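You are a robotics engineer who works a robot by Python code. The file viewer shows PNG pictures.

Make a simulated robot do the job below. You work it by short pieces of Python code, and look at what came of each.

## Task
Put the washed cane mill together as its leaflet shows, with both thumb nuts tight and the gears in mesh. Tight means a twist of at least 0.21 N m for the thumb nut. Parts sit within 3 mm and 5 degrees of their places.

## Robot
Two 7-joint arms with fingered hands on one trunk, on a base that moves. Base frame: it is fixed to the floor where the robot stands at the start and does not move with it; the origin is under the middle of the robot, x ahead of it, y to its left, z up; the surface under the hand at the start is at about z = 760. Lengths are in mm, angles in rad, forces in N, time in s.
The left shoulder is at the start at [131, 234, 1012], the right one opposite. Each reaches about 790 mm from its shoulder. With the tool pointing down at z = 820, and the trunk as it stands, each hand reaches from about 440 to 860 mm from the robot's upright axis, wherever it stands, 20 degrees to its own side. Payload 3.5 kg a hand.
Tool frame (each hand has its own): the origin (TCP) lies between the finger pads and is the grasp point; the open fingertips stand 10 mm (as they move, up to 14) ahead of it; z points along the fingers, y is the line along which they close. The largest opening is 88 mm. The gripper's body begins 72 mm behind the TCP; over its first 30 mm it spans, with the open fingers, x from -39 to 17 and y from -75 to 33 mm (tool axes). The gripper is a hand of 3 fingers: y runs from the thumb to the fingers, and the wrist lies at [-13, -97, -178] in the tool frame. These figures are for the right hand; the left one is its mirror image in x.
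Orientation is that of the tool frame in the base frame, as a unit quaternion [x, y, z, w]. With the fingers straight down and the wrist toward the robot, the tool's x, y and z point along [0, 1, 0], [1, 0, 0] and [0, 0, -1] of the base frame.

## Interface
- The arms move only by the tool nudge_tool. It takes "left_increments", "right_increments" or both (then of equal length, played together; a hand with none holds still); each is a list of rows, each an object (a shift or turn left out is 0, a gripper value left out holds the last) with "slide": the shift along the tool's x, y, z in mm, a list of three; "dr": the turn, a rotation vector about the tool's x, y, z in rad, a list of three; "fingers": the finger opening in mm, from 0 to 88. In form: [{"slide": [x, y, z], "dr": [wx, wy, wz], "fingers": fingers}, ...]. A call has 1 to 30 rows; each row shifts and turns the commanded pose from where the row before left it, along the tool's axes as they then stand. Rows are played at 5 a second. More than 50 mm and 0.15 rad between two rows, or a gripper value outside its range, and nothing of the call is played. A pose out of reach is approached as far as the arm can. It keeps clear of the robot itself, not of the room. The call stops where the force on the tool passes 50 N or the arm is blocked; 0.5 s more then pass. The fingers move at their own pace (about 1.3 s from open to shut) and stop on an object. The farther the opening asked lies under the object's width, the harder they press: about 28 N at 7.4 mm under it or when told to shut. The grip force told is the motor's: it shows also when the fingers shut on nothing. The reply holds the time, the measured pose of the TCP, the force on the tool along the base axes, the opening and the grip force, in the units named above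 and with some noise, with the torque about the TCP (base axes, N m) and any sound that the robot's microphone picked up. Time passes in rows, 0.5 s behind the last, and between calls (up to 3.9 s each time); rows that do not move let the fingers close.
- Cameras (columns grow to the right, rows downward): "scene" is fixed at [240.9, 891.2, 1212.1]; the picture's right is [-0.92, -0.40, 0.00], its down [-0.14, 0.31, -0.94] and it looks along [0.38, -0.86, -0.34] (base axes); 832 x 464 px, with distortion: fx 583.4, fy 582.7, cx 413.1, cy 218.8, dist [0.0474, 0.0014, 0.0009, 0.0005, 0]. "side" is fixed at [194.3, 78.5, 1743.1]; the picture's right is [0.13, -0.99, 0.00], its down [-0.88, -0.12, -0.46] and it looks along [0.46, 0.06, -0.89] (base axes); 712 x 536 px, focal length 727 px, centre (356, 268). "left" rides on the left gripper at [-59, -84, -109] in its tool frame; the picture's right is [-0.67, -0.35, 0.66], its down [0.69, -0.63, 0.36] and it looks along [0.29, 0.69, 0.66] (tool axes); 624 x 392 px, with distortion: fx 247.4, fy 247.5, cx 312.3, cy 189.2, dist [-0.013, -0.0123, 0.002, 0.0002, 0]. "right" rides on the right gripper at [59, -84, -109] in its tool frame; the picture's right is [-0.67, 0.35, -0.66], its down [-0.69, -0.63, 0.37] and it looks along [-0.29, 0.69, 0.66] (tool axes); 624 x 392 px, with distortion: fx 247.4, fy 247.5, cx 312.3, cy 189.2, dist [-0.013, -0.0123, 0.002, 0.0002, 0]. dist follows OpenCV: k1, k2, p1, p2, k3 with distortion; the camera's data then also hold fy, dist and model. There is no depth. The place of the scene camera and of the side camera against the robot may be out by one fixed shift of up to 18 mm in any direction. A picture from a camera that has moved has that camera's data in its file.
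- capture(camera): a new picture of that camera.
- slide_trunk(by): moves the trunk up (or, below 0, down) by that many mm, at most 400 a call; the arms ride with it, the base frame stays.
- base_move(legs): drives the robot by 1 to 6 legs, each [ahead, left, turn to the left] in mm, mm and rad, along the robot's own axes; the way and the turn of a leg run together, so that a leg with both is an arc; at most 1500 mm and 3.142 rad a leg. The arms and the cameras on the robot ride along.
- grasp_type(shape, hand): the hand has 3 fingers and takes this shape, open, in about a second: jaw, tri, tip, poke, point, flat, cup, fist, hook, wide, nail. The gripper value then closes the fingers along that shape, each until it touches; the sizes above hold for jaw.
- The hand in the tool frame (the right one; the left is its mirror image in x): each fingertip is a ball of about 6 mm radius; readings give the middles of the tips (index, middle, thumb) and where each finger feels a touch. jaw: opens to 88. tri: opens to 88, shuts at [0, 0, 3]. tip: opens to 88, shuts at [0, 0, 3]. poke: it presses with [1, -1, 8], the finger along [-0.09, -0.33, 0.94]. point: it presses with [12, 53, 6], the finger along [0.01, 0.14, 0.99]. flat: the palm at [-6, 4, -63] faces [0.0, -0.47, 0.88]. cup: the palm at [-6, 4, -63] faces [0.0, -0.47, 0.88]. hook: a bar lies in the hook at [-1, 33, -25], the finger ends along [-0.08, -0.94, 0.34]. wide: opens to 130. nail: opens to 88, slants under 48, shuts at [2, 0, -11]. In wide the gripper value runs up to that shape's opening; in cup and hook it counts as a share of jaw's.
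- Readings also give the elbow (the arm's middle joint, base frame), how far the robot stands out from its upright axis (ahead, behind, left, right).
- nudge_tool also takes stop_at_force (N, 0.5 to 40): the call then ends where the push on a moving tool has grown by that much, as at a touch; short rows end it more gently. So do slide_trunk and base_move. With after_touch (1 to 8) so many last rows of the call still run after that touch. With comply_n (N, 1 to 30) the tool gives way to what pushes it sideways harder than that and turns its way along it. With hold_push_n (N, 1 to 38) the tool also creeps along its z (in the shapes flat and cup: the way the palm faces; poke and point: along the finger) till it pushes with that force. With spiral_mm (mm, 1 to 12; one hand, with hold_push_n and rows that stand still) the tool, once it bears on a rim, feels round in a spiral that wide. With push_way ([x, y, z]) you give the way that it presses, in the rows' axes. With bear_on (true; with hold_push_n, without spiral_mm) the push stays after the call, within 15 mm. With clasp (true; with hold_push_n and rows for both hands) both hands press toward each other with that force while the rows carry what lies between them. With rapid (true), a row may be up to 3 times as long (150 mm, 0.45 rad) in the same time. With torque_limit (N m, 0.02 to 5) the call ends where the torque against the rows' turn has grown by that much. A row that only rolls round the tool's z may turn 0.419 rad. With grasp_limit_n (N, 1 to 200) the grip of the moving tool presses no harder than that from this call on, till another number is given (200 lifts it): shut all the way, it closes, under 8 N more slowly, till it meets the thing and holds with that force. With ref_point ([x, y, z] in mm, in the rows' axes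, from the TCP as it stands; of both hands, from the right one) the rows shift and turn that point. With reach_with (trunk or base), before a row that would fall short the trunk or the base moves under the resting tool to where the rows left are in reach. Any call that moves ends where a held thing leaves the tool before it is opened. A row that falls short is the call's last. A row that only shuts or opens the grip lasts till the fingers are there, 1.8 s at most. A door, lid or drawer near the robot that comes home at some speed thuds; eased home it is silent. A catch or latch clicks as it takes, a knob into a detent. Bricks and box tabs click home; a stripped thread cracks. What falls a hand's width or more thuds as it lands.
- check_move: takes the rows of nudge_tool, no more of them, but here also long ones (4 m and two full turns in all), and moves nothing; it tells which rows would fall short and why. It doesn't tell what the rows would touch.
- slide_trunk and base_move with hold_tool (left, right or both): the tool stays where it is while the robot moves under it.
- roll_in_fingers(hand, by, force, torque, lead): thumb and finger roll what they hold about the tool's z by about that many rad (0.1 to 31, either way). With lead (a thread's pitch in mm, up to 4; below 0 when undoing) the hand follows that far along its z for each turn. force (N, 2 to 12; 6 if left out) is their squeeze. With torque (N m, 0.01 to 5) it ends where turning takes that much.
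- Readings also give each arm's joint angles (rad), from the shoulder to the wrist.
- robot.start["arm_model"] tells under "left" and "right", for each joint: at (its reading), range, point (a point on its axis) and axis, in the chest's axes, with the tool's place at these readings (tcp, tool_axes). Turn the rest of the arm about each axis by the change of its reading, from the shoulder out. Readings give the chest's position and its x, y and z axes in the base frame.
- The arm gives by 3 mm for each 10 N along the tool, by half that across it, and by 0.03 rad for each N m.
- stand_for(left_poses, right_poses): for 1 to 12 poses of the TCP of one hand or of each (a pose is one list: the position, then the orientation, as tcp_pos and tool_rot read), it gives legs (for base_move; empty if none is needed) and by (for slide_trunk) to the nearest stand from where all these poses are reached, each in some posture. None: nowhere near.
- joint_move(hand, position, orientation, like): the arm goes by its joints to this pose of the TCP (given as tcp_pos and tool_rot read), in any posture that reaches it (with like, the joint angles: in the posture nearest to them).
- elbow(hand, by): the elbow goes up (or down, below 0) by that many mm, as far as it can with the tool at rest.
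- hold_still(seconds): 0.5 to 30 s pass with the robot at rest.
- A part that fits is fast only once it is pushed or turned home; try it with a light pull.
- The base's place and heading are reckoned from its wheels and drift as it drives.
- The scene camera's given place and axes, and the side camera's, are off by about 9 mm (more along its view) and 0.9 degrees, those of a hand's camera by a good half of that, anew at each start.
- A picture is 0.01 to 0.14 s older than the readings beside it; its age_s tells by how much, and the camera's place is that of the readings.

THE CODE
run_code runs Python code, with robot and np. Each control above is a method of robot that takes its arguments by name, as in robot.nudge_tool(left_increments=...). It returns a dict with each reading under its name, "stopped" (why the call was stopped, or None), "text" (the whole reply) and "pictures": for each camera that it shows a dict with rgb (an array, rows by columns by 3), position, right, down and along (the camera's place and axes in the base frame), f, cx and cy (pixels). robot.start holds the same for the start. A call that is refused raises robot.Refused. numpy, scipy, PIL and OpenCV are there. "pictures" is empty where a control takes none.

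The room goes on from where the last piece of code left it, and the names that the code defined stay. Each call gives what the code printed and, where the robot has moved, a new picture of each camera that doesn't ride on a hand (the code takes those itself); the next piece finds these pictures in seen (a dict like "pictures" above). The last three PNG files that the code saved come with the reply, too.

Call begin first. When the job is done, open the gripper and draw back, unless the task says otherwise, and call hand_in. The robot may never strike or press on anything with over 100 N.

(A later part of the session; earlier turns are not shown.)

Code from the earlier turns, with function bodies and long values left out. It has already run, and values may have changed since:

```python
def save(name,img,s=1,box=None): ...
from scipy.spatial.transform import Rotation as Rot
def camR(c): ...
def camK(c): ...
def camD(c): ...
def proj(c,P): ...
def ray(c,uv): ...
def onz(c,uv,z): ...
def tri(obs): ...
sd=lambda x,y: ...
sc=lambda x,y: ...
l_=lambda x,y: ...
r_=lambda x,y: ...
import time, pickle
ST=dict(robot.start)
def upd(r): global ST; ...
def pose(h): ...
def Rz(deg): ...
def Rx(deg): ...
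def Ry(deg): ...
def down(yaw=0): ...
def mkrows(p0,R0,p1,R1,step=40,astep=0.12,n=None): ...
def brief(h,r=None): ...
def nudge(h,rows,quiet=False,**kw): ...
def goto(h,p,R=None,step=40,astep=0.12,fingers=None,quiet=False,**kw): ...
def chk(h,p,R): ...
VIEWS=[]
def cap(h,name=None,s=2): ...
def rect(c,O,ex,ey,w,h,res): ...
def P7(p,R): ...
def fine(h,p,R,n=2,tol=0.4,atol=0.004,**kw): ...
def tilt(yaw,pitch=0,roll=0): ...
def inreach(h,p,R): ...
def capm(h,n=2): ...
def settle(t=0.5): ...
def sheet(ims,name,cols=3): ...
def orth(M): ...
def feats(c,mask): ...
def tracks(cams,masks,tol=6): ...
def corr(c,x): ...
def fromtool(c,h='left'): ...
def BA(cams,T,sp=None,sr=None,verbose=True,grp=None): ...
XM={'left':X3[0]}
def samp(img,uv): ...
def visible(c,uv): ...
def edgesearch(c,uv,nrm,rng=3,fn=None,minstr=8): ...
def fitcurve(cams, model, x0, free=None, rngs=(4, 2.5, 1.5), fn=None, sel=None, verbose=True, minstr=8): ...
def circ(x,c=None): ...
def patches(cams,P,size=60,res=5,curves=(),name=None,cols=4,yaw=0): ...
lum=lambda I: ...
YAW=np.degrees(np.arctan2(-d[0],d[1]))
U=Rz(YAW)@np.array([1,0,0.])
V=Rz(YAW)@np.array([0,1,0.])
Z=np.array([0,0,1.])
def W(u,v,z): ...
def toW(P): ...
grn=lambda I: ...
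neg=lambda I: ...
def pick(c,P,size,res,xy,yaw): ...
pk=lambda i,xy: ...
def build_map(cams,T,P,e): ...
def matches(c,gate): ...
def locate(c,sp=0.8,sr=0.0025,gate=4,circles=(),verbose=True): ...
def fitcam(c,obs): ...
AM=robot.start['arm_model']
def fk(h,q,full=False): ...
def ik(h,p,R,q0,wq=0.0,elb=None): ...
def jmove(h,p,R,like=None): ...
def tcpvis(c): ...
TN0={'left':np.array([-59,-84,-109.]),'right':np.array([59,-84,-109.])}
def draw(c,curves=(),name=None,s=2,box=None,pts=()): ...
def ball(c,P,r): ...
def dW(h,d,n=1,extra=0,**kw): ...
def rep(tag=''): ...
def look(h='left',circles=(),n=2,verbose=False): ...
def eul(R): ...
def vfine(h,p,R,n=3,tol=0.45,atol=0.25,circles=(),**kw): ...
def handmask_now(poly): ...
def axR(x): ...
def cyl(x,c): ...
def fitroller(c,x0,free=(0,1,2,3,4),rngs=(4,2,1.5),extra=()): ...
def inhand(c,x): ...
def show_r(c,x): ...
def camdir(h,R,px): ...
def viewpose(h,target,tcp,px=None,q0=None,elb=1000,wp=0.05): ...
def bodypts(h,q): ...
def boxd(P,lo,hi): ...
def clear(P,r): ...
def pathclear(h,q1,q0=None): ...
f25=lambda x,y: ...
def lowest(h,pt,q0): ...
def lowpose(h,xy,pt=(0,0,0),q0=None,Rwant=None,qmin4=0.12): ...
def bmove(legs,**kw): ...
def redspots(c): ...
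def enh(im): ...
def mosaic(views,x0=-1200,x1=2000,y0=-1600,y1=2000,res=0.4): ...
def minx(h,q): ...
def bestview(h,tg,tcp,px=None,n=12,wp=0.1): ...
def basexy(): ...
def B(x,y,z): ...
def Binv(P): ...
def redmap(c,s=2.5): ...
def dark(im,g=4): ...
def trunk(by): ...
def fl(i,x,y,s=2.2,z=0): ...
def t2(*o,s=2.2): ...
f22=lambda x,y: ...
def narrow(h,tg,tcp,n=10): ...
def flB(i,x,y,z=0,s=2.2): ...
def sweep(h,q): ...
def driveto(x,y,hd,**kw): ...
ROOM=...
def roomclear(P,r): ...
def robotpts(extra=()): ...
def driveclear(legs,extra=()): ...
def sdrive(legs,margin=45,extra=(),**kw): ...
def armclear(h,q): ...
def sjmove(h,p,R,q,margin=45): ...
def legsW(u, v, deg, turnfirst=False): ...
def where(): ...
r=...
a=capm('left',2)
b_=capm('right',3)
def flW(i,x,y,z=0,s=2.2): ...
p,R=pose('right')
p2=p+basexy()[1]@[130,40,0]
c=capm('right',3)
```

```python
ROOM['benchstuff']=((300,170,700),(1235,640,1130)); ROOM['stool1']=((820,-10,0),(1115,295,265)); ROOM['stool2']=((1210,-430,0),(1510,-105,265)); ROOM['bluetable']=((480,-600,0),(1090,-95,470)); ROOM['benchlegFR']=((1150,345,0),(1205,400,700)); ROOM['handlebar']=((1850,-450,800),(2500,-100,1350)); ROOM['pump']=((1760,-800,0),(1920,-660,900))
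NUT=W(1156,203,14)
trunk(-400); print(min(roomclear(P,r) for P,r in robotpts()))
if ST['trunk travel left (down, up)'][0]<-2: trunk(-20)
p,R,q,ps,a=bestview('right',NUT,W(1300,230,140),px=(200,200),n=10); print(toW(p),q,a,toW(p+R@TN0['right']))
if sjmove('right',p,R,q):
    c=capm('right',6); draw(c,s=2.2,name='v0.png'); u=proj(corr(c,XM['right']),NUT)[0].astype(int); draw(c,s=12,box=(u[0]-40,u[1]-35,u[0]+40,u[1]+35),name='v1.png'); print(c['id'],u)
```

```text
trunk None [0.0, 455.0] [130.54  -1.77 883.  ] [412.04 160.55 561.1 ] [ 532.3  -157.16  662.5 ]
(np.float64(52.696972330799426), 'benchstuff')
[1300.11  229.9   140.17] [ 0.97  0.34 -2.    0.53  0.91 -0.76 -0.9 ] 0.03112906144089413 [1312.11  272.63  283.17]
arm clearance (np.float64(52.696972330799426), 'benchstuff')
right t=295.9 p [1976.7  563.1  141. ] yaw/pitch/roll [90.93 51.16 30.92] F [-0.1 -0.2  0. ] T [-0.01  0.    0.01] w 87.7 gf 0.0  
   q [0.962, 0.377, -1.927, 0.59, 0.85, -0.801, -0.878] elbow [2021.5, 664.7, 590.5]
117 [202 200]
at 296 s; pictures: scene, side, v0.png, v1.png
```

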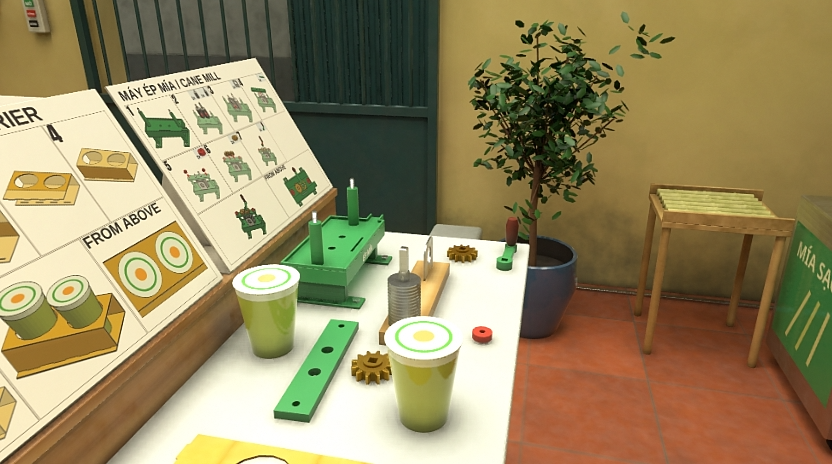

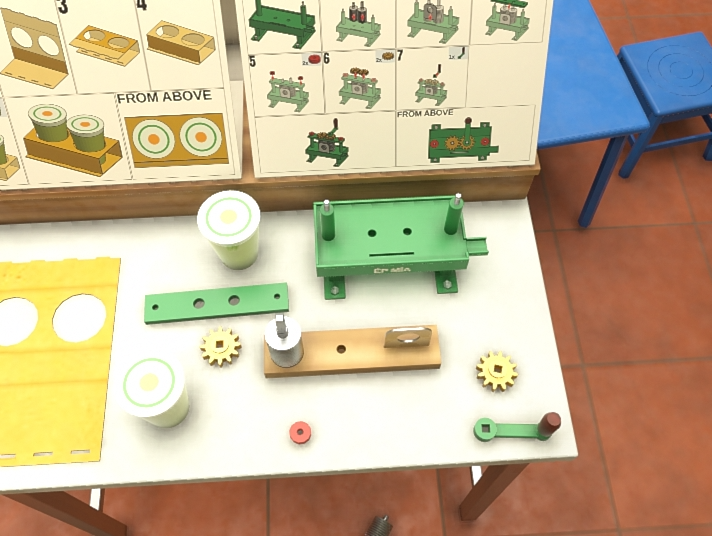

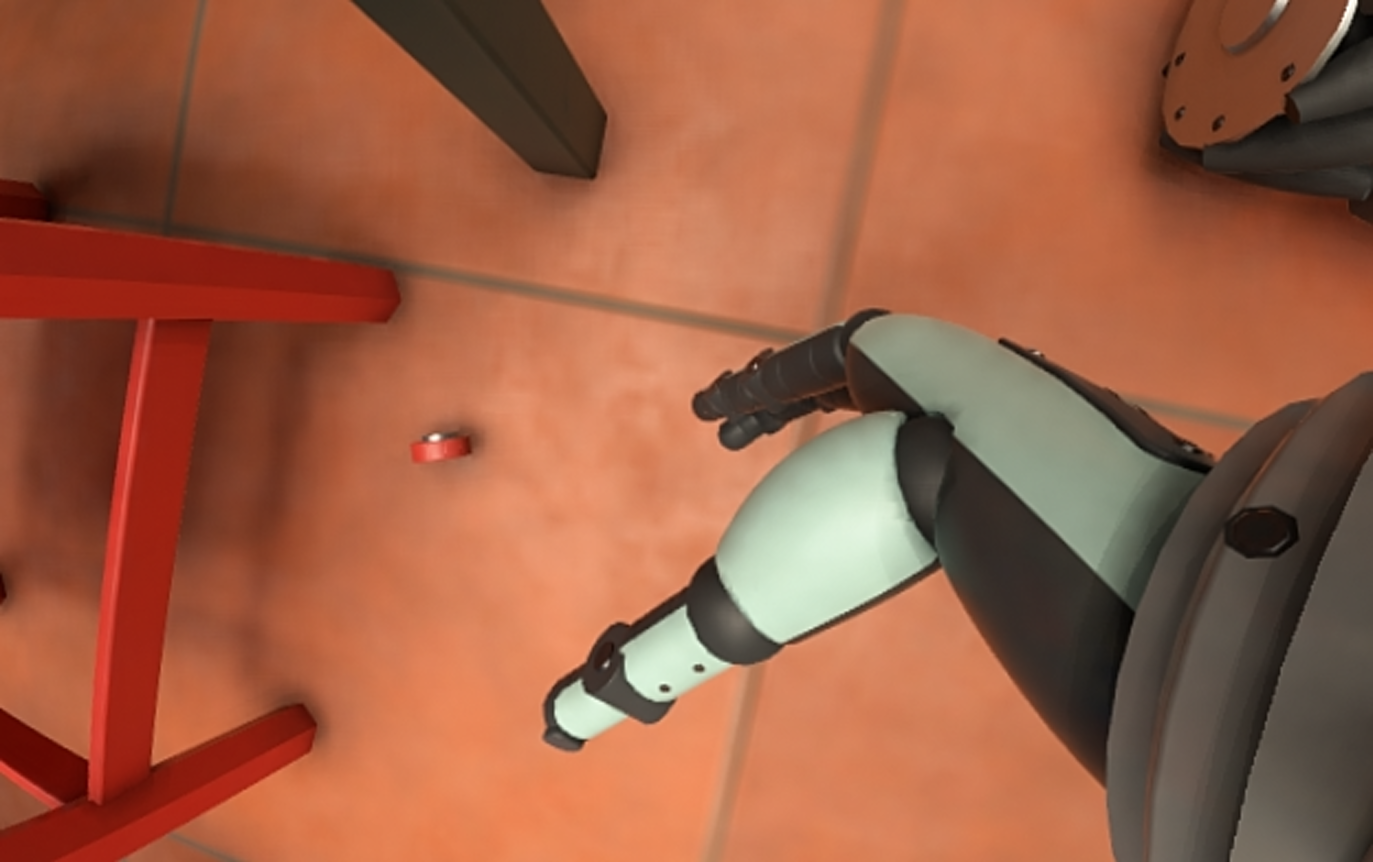

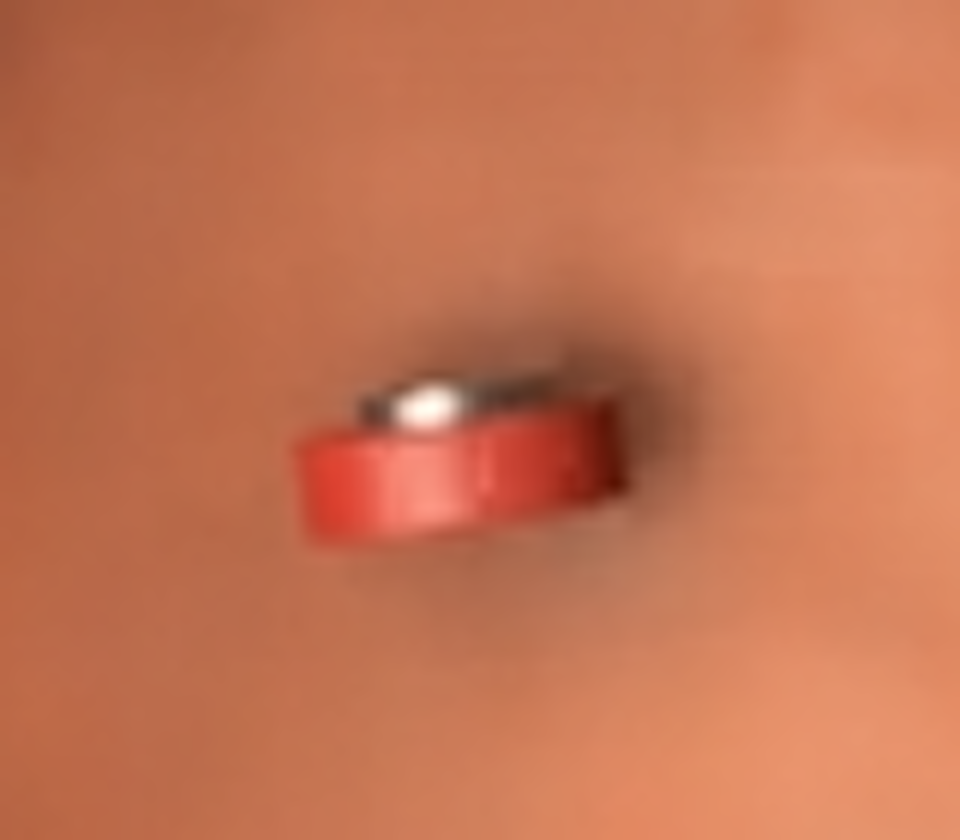

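```python
p,R=pose('right'); goto('right',p+[0,0,40],R,quiet=True)
W7=np.array(AM['right']['tool_axes'])@(np.array(AM['right']['point'][6])-np.array(AM['right']['tcp'])); W6=np.array(AM['right']['tool_axes'])@(np.array(AM['right']['point'][5])-np.array(AM['right']['tcp'])); print(W6,W7)
SH={}
for sh,vals in [('flat',(88,60,30)),('cup',(88,60,30)),('point',(88,)),('wide',(130,100,60)),('hook',(88,40,0)),('nail',(48,20)),('tip',(88,30)),('jaw',(88,30))]:
    r=upd(robot.grasp_type(shape=sh,hand='right'))
    for v_ in vals:
        nudge('right',[{'fingers':v_},{}],quiet=True); t=np.array(ST['right_fingertips']); SH[sh,v_]=t
        print(sh,v_,ST['right_grip_width'],t.tolist(),'dist from wrist',np.linalg.norm(t-W6,axis=1).round(0),'gap',round(np.linalg.norm(t[0]-t[1]),1))
```

```text
[ -12.73  -96.86 -177.82] [ -12.67  -63.72 -133.82]
flat 88 80.5 [[9.7, 80.1, -20.2], [-9.4, 89.6, -16.5], [33.7, 48.7, -40.2]] dist from wrist [238. 247. 206.] gap 21.7
flat 60 80.5 [[10.2, 80.2, -20.3], [-9.4, 89.6, -16.5], [33.7, 48.7, -40.2]] dist from wrist [238. 247. 206.] gap 22.1
flat 30 80.5 [[10.2, 80.2, -20.3], [-9.4, 89.6, -16.5], [33.7, 48.7, -40.2]] dist from wrist [238. 247. 206.] gap 22.1
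cup 88 59.2 [[15.9, 81.5, -21.3], [-8.3, 92.3, -19.8], [45.0, 33.6, -29.7]] dist from wrist [239. 247. 206.] gap 26.5
cup 60 43.0 [[15.3, 75.2, -15.6], [-8.3, 83.9, -10.9], [45.0, 33.6, -29.7]] dist from wrist [238. 246. 206.] gap 25.6
cup 30 19.4 [[14.4, 64.1, -6.6], [-8.2, 71.7, -1.8], [43.5, 33.8, -29.8]] dist from wrist [237. 244. 205.] gap 24.3
point 88 0.1 [[11.1, 48.9, 2.3], [-8.4, -6.6, -48.9], [14.4, 25.3, -22.4]] dist from wrist [233. 157. 200.] gap 78.0
wide 130 130.2 [[4.8, 70.4, -13.2], [-8.6, 71.0, -11.6], [-0.7, -70.5, -13.3]] dist from wrist [235. 236. 167.] gap 13.5
wide 100 98.4 [[4.8, 54.8, -1.1], [-9.1, 56.2, -0.5], [0.3, -56.3, -2.7]] dist from wrist [234. 234. 180.] gap 14.0
wide 60 61.4 [[5.3, 35.3, 3.7], [-9.4, 35.4, 3.4], [0.0, -36.2, 3.9]] dist from wrist [225. 224. 192.] gap 14.7
hook 88 40.0 [[7.1, 27.1, -14.3], [-9.6, 31.4, -8.2], [40.8, 40.4, -34.9]] dist from wrist [206. 213. 205.] gap 18.3
hook 40 18.4 [[6.2, 8.8, -28.8], [-9.4, 9.1, -26.1], [40.8, 40.4, -34.9]] dist from wrist [184. 185. 205.] gap 15.8
hook 0 0.3 [[5.8, 2.1, -50.0], [-8.0, 1.7, -49.3], [32.0, 44.1, -36.3]] dist from wrist [163. 162. 205.] gap 13.8
nail 48 48.2 [[0.1, 29.4, -10.8], [-7.7, -3.7, -40.4], [0.5, -30.9, -10.5]] dist from wrist [210. 166. 180.] gap 45.1
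nail 20 19.9 [[2.0, 15.7, -11.5], [-6.8, -3.6, -39.0], [1.4, -16.1, -10.5]] dist from wrist [201. 167. 186.] gap 34.7
tip 88 84.7 [[0.3, 47.0, 3.0], [-6.8, -3.6, -39.0], [-0.5, -51.2, 1.3]] dist from wrist [231. 167. 185.] gap 66.1
tip 30 30.1 [[0.3, 20.2, 3.4], [-6.8, -3.6, -39.0], [-0.9, -20.8, 2.0]] dist from wrist [216. 167. 196.] gap 49.1
jaw 88 80.3 [[5.8, 50.1, 1.8], [-8.5, 50.7, 3.0], [-0.7, -50.9, 1.0]] dist from wrist [233. 233. 185.] gap 14.4
jaw 30 26.9 [[4.7, 21.5, 3.9], [-9.3, 20.6, 3.3], [-0.1, -21.5, 2.5]] dist from wrist [218. 216. 196.] gap 14.0
at 338 s; pictures: scene, side
```

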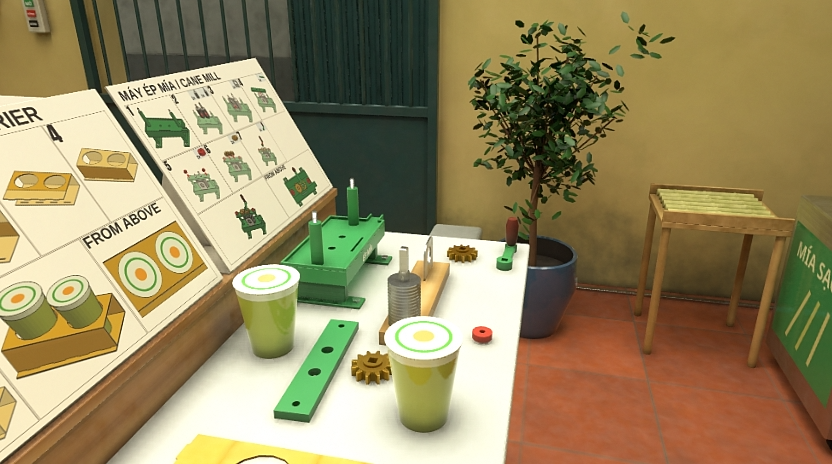

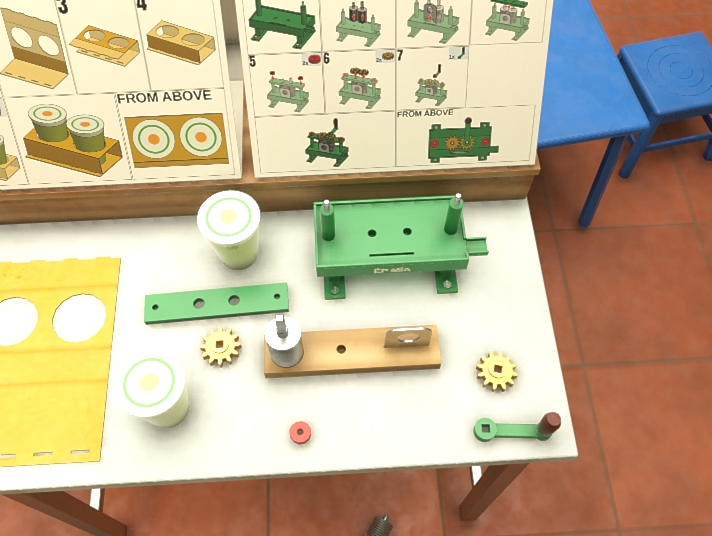

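```python
nudge('right',[{'fingers':70}],quiet=True)
def postik(h,p,R,n=10,elb=None,seed=0,near=0.3):
    rs=np.random.RandomState(seed);lo,hi=np.array(AM[h]['range']).T;qc=np.array(ST[h+'_joint angles']);out=[]
    for k in range(n):
        q0=qc if k==0 else np.r_[rs.uniform(0.3,2.4),rs.uniform(0.1,1.6),rs.uniform(-2.2,1),rs.uniform(.4,2),rs.uniform(-2.6,2.6),rs.uniform(-2.2,2.2),rs.uniform(-2.6,2.6)]
        q,e,m,el=ik(h,np.array(p,float),R,q0,wq=0.02,elb=elb)
        if e<1.0: out.append((-min(m,0.6)*3+near*np.abs(q-qc).sum()/3+(0 if elb is None else max(0,elb-el[2])/60),q,m,el))
    out.sort(key=lambda t:t[0]); return out
def Rb_(): return basexy()[1]
p=B(430,-150,620);R=Rb_()@tilt(10,-10,0); o=postik('right',p,R); print([(x[1],round(x[2],2),Binv(x[3])) for x in o[:3]])
for x in o[:4]:
    if sjmove('right',p,R,x[1]): break
print(ST['stands out'])
```

```text
[]
[545.0, 261.0, 309.0, 418.0]
at 339 s; pictures: scene, side
```

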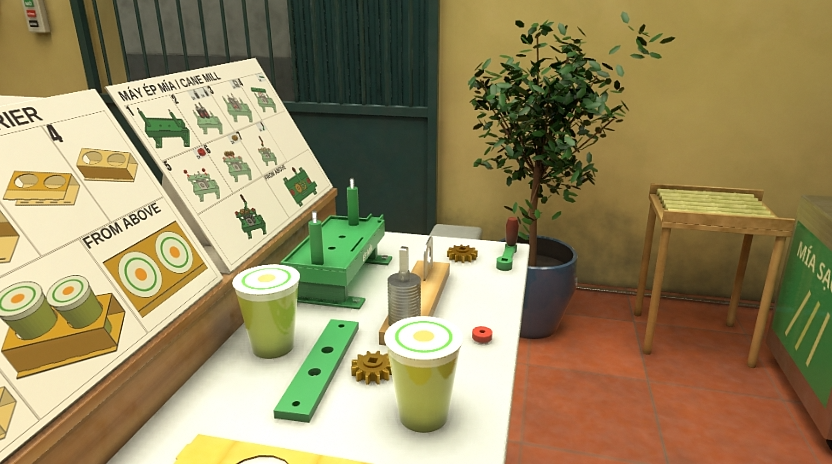

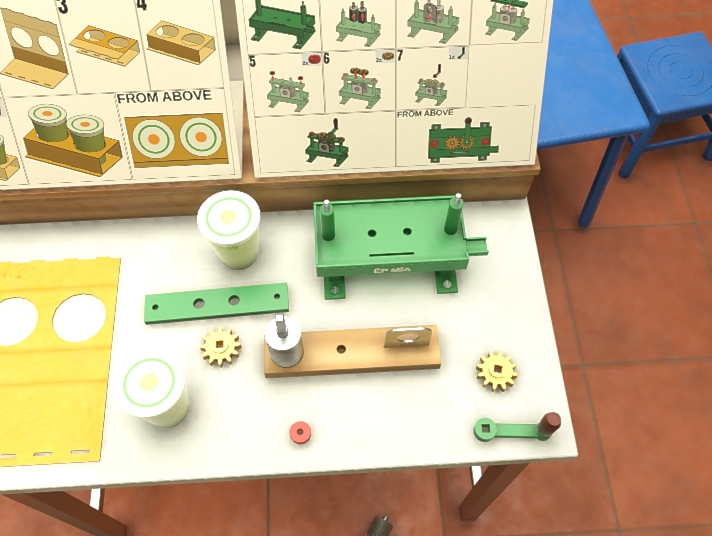

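```python
_AX={h:np.array([np.array(a)/np.linalg.norm(a) for a in AM[h]['axis']]) for h in AM};_PT={h:np.array(AM[h]['point']) for h in AM};_AT={h:np.array(AM[h]['at']) for h in AM};_LIM={h:np.array(AM[h]['range']).T for h in AM};_TA={h:orth(np.array(AM[h]['tool_axes']).T) for h in AM}
_K={h:[np.array([[0,-a[2],a[1]],[a[2],0,-a[0]],[-a[1],a[0],0]]) for a in _AX[h]] for h in AM}
def chest(): return orth(np.array(ST['chest axes']).T),np.array(ST['chest position'],float)
def fkj(h,q,ch):
    R,t=ch[0].copy(),ch[1].copy();ps=np.zeros((7,3));ax=np.zeros((7,3))
    for i in range(7):
        pt=_PT[h][i];ps[i]=R@pt+t;ax[i]=R@_AX[h][i];d=q[i]-_AT[h][i];K=_K[h][i];Ri=np.eye(3)+np.sin(d)*K+(1-np.cos(d))*K@K
        t=t+R@(pt-Ri@pt);R=R@Ri
    return R@np.array(AM[h]['tcp'])+t,R@_TA[h],ps,ax
def fk(h,q,full=False):
    p,R,ps,_=fkj(h,q,chest()); return (p,R,ps) if full else (p,R)
def ikf(h,p,R,q0,ch=None,elb=None,it=60):
    ch=ch or chest();lo,hi=_LIM[h];q=np.clip(q0,lo+.02,hi-.02).astype(float)
    for k in range(it):
        a,b,ps,ax=fkj(h,q,ch);e=np.r_[p-a,200*Rot.from_matrix(R@b.T).as_rotvec()];J=np.r_[np.cross(ax,a-ps).T,200*ax.T]
        g=np.maximum(0,0.5-(q-lo))*np.array([1,1,1,.3,1,1,1])-np.maximum(0,0.5-(hi-q))
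        if elb is not None and ps[3][2]<elb: g[:3]+=np.cross(ax[:3],ps[3]-ps[:3])[:,2]/300*min(1,(elb-ps[3][2])/100)*0.4
        Jp=J.T@np.linalg.inv(J@J.T+25*np.eye(6));dq=Jp@e+((np.eye(7)-np.linalg.pinv(J)@J)@g*0.5 if k<it-12 else 0)
        q=np.clip(q+dq*min(1,0.4/(abs(dq).max()+1e-9)),lo+.01,hi-.01)
    a,b,ps,ax=fkj(h,q,ch);return q,np.linalg.norm(np.r_[p-a,200*Rot.from_matrix(R@b.T).as_rotvec()]),np.minimum(q-lo,hi-q).min(),ps[3]
def postik(h,p,R,n=16,elb=None,seed=0,near=0.3,ch=None,tol=1.5):
    rs=np.random.RandomState(seed);qc=np.array(ST[h+'_joint angles']);out=[]
    for k in range(n):
        q0=qc if k==0 else np.r_[rs.uniform(0.3,2.4),rs.uniform(0.1,1.6),rs.uniform(-2.2,1),rs.uniform(.4,2),rs.uniform(-2.6,2.6),rs.uniform(-2.2,2.2),rs.uniform(-2.6,2.6)]
        q,e,m,el=ikf(h,np.array(p,float),R,q0,ch,elb)
        if e<tol and all(abs(q-o[1]).max()>0.25 for o in out): out.append((-min(m,0.5)*3+near*np.abs(q-qc).sum()/3+(0 if elb is None else max(0,elb-el[2])/60),q,m,el))
    out.sort(key=lambda t:t[0]); return out
t=time.time()
for p,R in [(B(430,-150,620),Rb_()@tilt(10,-10,0)),(B(520,-150,680),Rb_()@tilt(10,-20,0))]:
    o=postik('right',p,R); print([(x[1],round(x[2],2),Binv(x[3]),armclear('right',x[1])) for x in o[:3]],time.time()-t)
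```

```text
[] 0.6771163940429688
[] 1.049433708190918
at 339 s; pictures: none, as the robot has not moved
```

```python
q=np.array(ST['right_joint angles']);p,R=pose('right');print(fk('right',q)[0],p)
print(ikf('right',p,R,q)); print(Rb_(),B(430,-150,620),tilt(10,-10,0),np.linalg.det(Rb_()@tilt(10,-10,0)))
print(ikf('right',B(520,-150,680),Rb_()@tilt(10,-20,0),q))
```

```text
[1975.97  564.36  184.68] [1977.1  562.5  182.1]
(array([ 1.05,  0.57, -1.92,  1.01,  0.81, -1.02, -0.68]), np.float64(3.721071637425917e-13), np.float64(0.6435589857269193), array([1978.24,  623.58,  618.68]))
[[ 0.17  0.99  0.  ]
 [-0.99  0.17 -0.  ]
 [-0.    0.    1.  ]] [2181.67  556.41  620.  ] [[-0.17  0.97  0.17]
 [ 0.98  0.17  0.03]
 [ 0.    0.17 -0.98]] 1.0000000000000002
(array([ 1.  ,  1.1 , -0.6 ,  2.5 ,  0.9 , -1.93,  1.81]), np.float64(54.91153420637001), np.float64(0.009999999999999787), array([1856.26,  596.29,  729.8 ]))
at 339 s; pictures: none, as the robot has not moved
```

```python
def goposture(h,p,R,elb=None,margin=45,n=16,minm=0.1,maxy=None):
    o=postik(h,p,R,n=n,elb=elb)
    for x in o:
        cl=armclear(h,x[1]); ey=abs(Binv(x[3])[1])
        if cl[0]>margin and x[2]>minm and (maxy is None or ey<maxy):
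            print('q',x[1],'margin',round(x[2],2),'elbowB',Binv(x[3]),cl)
            try: return jmove(h,p,R,x[1])
            except robot.Refused as e: print(e)
    print('NO POSTURE',[(x[1],round(x[2],2),Binv(x[3]),armclear(h,x[1])) for x in o[:4]])
r=goposture('right',B(520,-150,560),Rb_()@tilt(20,-10,0))
print(ST['stands out'])
```

```text
NO POSTURE [(array([ 0.56,  0.66, -0.34,  2.36,  0.72, -1.57,  0.97]), np.float64(0.15), array([ 226.47, -401.93,  610.12]), (np.float64(-14.097752562690332), 'bench')), (array([ 0.48,  0.33, -0.16,  2.36,  0.71, -1.68,  0.66]), np.float64(0.16), array([ 188.87, -321.25,  569.75]), (np.float64(27.279512018277373), 'bench')), (array([ 0.9 ,  1.13, -0.81,  2.38,  0.64, -1.38,  1.49]), np.float64(0.13), array([ 308.7 , -475.52,  722.73]), (np.float64(-58.0), 'benchstuff')), (array([ 0.46, -0.02,  0.01,  2.36,  2.72,  1.76,  2.38]), np.float64(0.14), array([ 166.92, -223.29,  559.4 ]), (np.float64(27.279512018277373), 'bench'))]
[545.0, 261.0, 309.0, 418.0]
at 339 s; pictures: none, as the robot has not moved
```

```python
p,R=pose('right')
if inreach('right',p+100*U+30*Z-40*V,R): goto('right',p+100*U+30*Z-40*V,R,stop_at_force=8)
print(min(roomclear(P,r) for P,r in robotpts()),ST['stands out'])
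trunk(400); print(min(roomclear(P,r) for P,r in robotpts()),ST['stands out'])
r=goposture('right',B(480,-170,1000),Rb_()@tilt(20,-10,0),maxy=360)
print(ST['stands out'])
```

```text
right t=344.1 p [2081.8  540.6  208.5] yaw/pitch/roll [90.95 51.38 30.81] F [-0.3  0.  -0.3] T [0.   0.04 0.  ] w 73.9 gf 0.0  
(np.float64(71.41901714893359), 'bench') [546.0, 261.0, 310.0, 369.0]
trunk None [-400.0, 55.0] [ -22.57   -1.34 1326.6 ] [411.94 158.23 958.5 ] [ 542.51 -252.23  793.1 ]
(np.float64(122.4346969645031), 'stand') [568.0, 261.0, 308.0, 311.0]
q [ 0.22  0.1  -0.06  1.91  0.72 -1.54  0.29] margin 0.5 elbowB [ 107.63 -265.69 1038.62] (np.float64(94.50035936400718), 'benchstuff')
right t=352.7 p [2171.6  503.9 1000. ] yaw/pitch/roll [-60.13  -9.77   0.12] F [-0.4 -0.1  0.4] T [0.03 0.03 0.03] w 73.9 gf 0.0  
   q [0.222, 0.161, -0.105, 1.918, 0.738, -1.524, 0.351] elbow [1996.9, 850.6, 1041.8]
[537.0, 261.0, 308.0, 338.0]
at 353 s; pictures: scene, side
```

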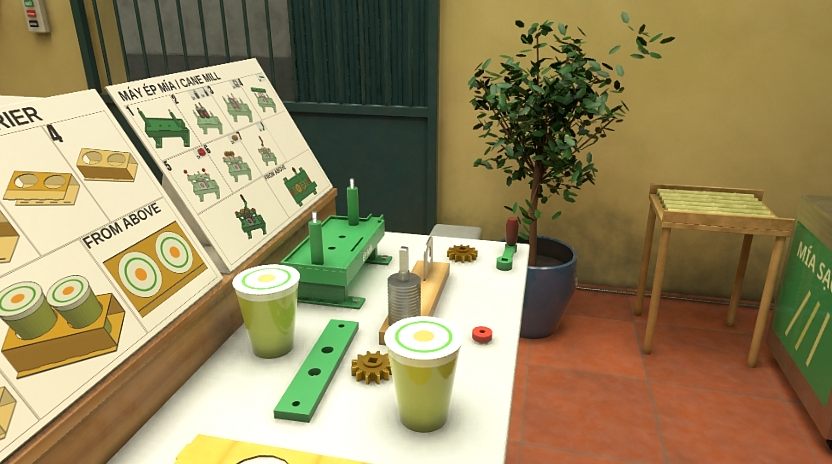

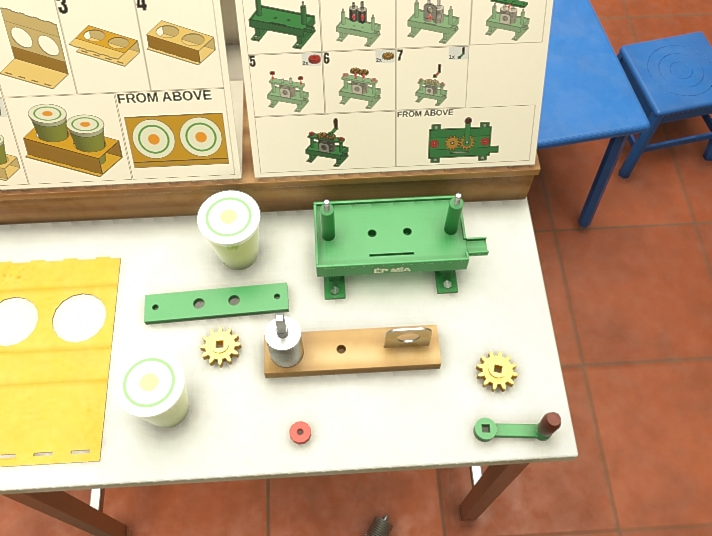

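```python
import inspect
print(where())
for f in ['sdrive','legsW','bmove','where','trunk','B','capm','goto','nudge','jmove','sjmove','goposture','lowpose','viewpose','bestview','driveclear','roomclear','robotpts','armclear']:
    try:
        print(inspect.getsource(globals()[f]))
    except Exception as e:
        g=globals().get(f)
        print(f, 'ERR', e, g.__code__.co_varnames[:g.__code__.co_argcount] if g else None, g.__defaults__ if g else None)
print(ROOM)
```

```text
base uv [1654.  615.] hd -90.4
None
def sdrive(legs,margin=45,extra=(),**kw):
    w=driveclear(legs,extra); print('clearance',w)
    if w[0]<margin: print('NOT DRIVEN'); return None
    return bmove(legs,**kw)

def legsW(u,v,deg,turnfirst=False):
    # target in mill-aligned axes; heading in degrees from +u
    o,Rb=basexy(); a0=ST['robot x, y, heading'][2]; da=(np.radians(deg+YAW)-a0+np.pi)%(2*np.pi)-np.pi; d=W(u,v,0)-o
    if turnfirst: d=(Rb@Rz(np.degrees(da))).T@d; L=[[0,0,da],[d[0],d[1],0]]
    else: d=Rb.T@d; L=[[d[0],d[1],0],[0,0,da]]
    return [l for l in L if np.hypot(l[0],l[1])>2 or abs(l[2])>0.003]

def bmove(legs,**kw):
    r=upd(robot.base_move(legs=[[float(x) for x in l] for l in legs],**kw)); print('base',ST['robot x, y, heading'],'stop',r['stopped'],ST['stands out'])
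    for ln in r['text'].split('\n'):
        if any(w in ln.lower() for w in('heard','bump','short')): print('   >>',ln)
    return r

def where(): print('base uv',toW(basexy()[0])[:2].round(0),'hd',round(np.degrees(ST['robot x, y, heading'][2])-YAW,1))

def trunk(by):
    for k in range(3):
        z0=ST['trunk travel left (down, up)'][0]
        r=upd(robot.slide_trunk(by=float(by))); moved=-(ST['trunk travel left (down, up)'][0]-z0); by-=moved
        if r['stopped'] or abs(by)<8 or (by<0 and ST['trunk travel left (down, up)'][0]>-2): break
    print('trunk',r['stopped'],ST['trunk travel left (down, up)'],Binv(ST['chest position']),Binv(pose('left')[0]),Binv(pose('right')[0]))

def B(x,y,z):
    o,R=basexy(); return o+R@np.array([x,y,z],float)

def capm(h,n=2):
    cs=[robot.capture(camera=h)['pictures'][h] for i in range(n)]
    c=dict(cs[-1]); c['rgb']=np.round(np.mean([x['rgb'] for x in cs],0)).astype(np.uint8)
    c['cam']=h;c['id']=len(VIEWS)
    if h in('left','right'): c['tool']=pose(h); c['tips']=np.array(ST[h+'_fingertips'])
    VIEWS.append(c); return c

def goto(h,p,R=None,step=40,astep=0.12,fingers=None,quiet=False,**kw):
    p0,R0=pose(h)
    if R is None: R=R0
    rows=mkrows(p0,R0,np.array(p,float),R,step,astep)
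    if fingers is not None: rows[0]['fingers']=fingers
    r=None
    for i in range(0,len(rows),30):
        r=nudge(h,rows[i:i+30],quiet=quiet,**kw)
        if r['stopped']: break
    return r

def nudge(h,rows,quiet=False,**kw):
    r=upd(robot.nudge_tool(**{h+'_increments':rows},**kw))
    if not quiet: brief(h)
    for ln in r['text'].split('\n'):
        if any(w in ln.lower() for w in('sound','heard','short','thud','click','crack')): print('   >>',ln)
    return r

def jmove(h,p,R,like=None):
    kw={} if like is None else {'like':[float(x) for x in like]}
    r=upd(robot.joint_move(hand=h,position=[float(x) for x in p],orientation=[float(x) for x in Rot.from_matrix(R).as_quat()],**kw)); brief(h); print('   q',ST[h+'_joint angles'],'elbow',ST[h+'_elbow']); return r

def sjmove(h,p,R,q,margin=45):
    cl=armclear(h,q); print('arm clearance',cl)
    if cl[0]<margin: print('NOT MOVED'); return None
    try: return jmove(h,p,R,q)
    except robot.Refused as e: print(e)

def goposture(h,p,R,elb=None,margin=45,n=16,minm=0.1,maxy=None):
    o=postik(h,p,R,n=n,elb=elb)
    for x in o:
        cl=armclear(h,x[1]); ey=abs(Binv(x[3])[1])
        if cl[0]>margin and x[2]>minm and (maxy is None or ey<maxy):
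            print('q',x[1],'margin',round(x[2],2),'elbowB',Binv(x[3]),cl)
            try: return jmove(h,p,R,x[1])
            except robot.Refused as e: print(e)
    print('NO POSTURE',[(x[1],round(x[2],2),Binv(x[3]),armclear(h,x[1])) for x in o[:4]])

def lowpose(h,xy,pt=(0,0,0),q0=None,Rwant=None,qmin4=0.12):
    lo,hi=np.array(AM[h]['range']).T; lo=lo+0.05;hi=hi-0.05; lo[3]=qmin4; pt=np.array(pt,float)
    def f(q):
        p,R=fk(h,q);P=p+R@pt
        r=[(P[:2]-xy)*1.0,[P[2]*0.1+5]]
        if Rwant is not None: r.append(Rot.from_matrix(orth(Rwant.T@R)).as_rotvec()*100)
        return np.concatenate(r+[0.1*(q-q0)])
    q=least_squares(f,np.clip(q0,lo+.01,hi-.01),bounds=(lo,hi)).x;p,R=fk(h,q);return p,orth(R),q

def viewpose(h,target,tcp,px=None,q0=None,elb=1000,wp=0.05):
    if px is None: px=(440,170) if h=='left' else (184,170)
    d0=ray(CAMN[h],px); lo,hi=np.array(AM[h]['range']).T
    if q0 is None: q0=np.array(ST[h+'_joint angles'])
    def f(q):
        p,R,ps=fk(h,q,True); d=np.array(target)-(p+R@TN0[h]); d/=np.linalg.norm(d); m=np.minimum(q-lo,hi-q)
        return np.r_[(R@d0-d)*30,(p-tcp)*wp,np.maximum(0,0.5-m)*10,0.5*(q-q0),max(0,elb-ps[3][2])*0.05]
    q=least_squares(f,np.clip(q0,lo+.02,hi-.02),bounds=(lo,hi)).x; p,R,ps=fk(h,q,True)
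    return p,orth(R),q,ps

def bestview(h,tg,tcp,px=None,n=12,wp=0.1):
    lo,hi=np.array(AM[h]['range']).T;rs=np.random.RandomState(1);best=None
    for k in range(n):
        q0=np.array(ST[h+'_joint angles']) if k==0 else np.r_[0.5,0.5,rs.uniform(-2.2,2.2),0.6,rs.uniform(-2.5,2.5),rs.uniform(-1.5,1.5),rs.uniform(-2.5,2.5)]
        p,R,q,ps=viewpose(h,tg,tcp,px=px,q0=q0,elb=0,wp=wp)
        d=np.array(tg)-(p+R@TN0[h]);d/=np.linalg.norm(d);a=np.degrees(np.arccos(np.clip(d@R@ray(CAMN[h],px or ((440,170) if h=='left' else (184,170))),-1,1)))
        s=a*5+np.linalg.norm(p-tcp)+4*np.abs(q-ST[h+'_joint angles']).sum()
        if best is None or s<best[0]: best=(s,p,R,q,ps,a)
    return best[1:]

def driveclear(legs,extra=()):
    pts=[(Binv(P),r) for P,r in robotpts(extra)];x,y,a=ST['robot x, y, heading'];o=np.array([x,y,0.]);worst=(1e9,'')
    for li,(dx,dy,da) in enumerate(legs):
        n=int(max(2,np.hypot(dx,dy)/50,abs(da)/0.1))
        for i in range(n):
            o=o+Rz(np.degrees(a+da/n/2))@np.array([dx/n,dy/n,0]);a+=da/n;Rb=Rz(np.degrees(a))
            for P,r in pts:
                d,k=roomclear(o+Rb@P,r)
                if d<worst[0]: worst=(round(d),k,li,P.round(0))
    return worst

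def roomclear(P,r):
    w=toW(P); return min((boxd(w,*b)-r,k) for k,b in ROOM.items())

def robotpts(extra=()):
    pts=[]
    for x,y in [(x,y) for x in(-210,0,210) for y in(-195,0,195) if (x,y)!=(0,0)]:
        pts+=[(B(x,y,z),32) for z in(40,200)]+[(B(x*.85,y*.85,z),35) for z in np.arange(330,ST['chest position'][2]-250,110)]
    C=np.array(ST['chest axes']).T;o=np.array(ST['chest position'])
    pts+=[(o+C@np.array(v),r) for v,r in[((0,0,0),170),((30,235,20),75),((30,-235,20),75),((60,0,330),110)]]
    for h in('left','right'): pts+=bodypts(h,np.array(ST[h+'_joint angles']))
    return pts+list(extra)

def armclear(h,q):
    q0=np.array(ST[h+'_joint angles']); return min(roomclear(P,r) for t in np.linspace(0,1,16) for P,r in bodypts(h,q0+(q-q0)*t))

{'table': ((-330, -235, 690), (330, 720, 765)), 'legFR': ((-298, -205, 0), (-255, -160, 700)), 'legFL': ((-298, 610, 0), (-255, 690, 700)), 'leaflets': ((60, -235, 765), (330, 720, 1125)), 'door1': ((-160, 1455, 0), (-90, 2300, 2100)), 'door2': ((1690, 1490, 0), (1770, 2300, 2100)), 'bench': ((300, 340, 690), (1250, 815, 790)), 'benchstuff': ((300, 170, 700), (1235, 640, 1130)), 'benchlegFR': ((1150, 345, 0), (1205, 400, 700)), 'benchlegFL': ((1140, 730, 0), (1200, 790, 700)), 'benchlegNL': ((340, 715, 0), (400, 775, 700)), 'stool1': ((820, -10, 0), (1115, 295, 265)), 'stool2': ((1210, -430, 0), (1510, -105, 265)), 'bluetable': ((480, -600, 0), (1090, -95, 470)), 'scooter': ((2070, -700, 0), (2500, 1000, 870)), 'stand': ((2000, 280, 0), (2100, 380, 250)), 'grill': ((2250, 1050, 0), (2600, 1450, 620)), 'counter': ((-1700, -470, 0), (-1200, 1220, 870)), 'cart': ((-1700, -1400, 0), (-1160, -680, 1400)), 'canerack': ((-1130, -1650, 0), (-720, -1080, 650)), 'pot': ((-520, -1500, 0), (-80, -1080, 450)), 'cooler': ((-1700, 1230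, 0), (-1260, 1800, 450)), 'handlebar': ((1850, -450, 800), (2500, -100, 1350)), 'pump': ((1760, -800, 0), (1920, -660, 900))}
at 353 s; pictures: none, as the robot has not moved
```

```python
print(len(VIEWS), [(v['id'],v['cam']) for v in VIEWS][-30:])
cs=capm('scene',3); cd=capm('side',3)
from PIL import Image
Image.fromarray(cs['rgb']).resize((1664,928),Image.LANCZOS).save('a.png')
Image.fromarray(cd['rgb']).resize((1424,1072),Image.LANCZOS).save('b.png')
```

```text
118 [(88, 'left'), (89, 'right'), (90, 'left'), (91, 'right'), (92, 'left'), (93, 'right'), (94, 'left'), (95, 'right'), (96, 'left'), (97, 'right'), (98, 'left'), (99, 'right'), (100, 'left'), (101, 'right'), (102, 'left'), (103, 'right'), (104, 'left'), (105, 'right'), (106, 'left'), (107, 'right'), (108, 'right'), (109, 'right'), (110, 'left'), (111, 'right'), (112, 'left'), (113, 'right'), (114, 'left'), (115, 'right'), (116, 'right'), (117, 'right')]
at 353 s; pictures: a.png, b.png
```

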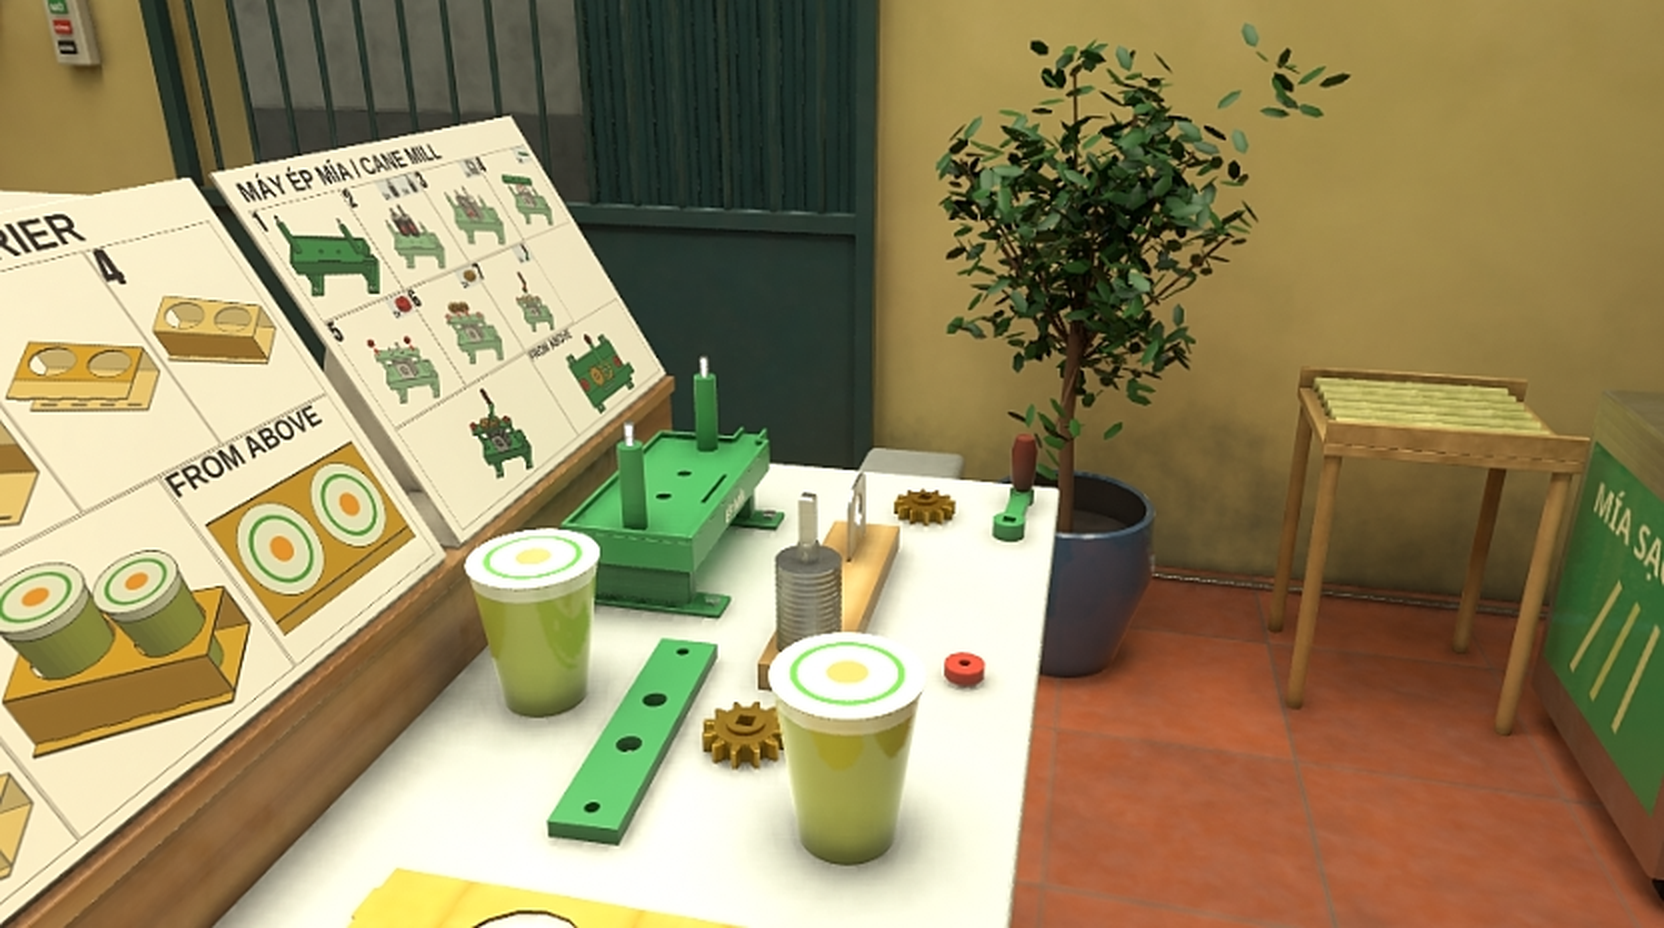

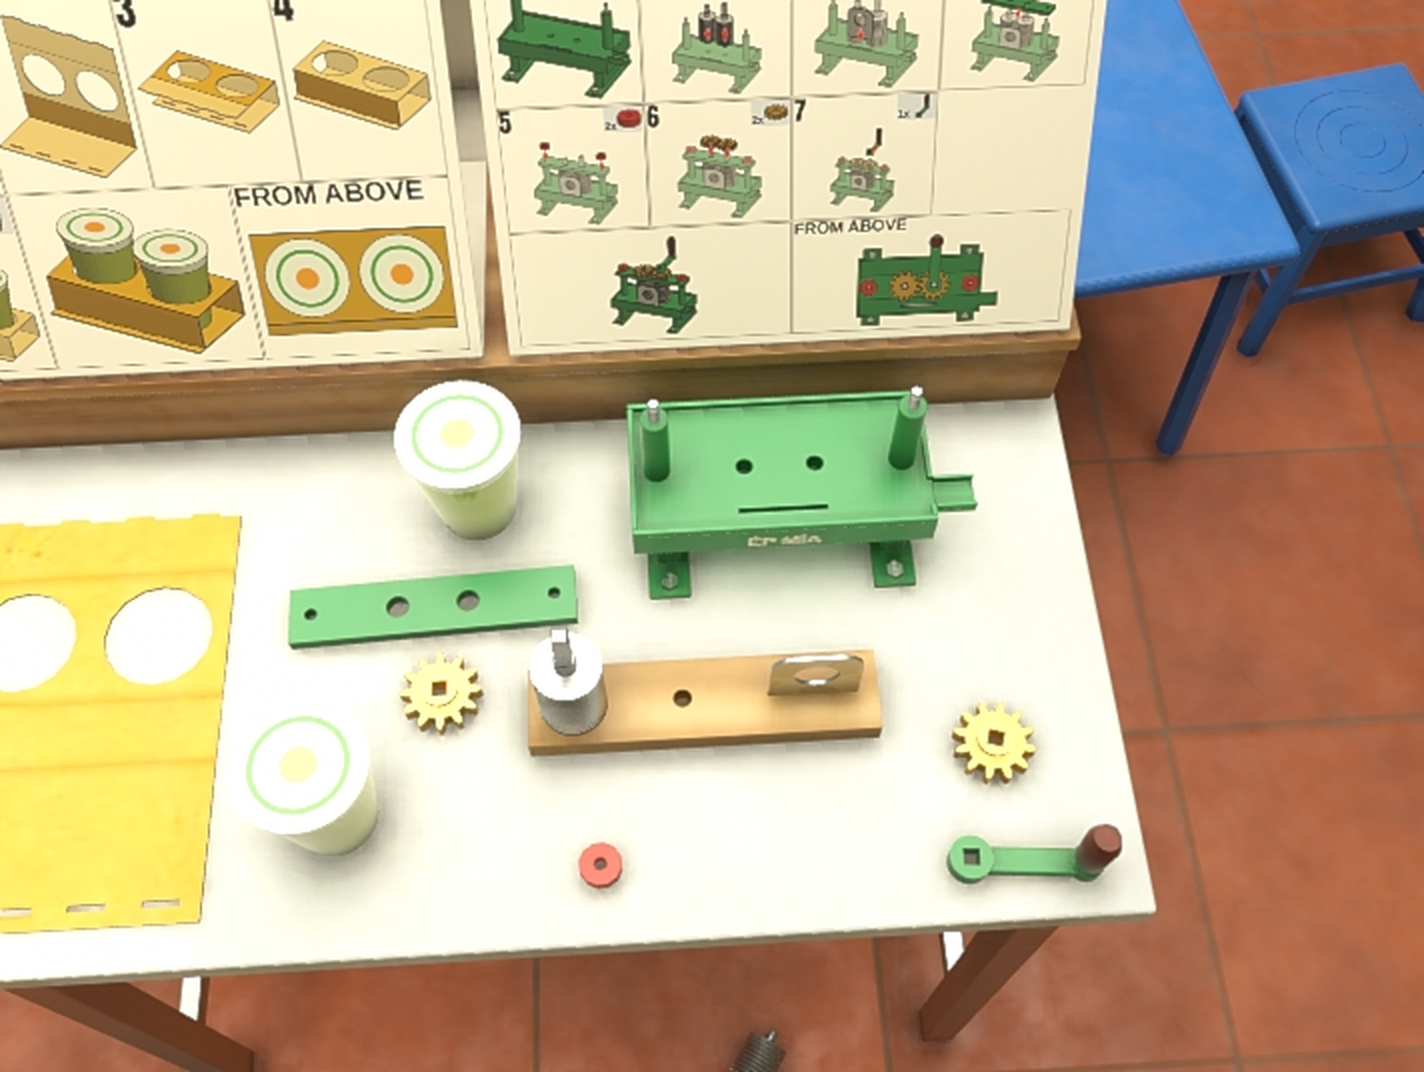

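```python
for h in('left','right'): print(h,Binv(pose(h)[0]),(basexy()[1].T@pose(h)[1]).round(2),Binv(ST[h+'_elbow']),ST[h+'_joint angles'])
Image.fromarray(VIEWS[104]['rgb']).save('a.png')
sheet([enh(VIEWS[i]['rgb']) for i in range(92,108)],'a.png',4)
```

```text
left [413.06 158.84 961.4 ] [[-0.43  0.78  0.45]
 [ 0.89  0.45  0.08]
 [-0.14  0.44 -0.89]] [ 330.29  169.64 1347.  ] [1.712, 0.152, -2.56, 1.99, 1.223, -1.859, -2.419]
right [ 480.   -168.95 1000.  ] [[-0.34  0.93  0.16]
 [ 0.94  0.34  0.06]
 [ 0.    0.17 -0.99]] [ 108.43 -281.43 1041.8 ] [0.222, 0.161, -0.105, 1.918, 0.738, -1.524, 0.351]
at 353 s; pictures: none, as the robot has not moved
```

View /a.png

```text
The path /a.png does not exist. Please provide a valid path.
```

```python
sheet([enh(VIEWS[i]['rgb']) for i in range(92,104)],'c1.png',3)
sheet([enh(VIEWS[i]['rgb']) for i in range(104,116)],'c2.png',3)
```

```text
at 353 s; pictures: c1.png, c2.png
```

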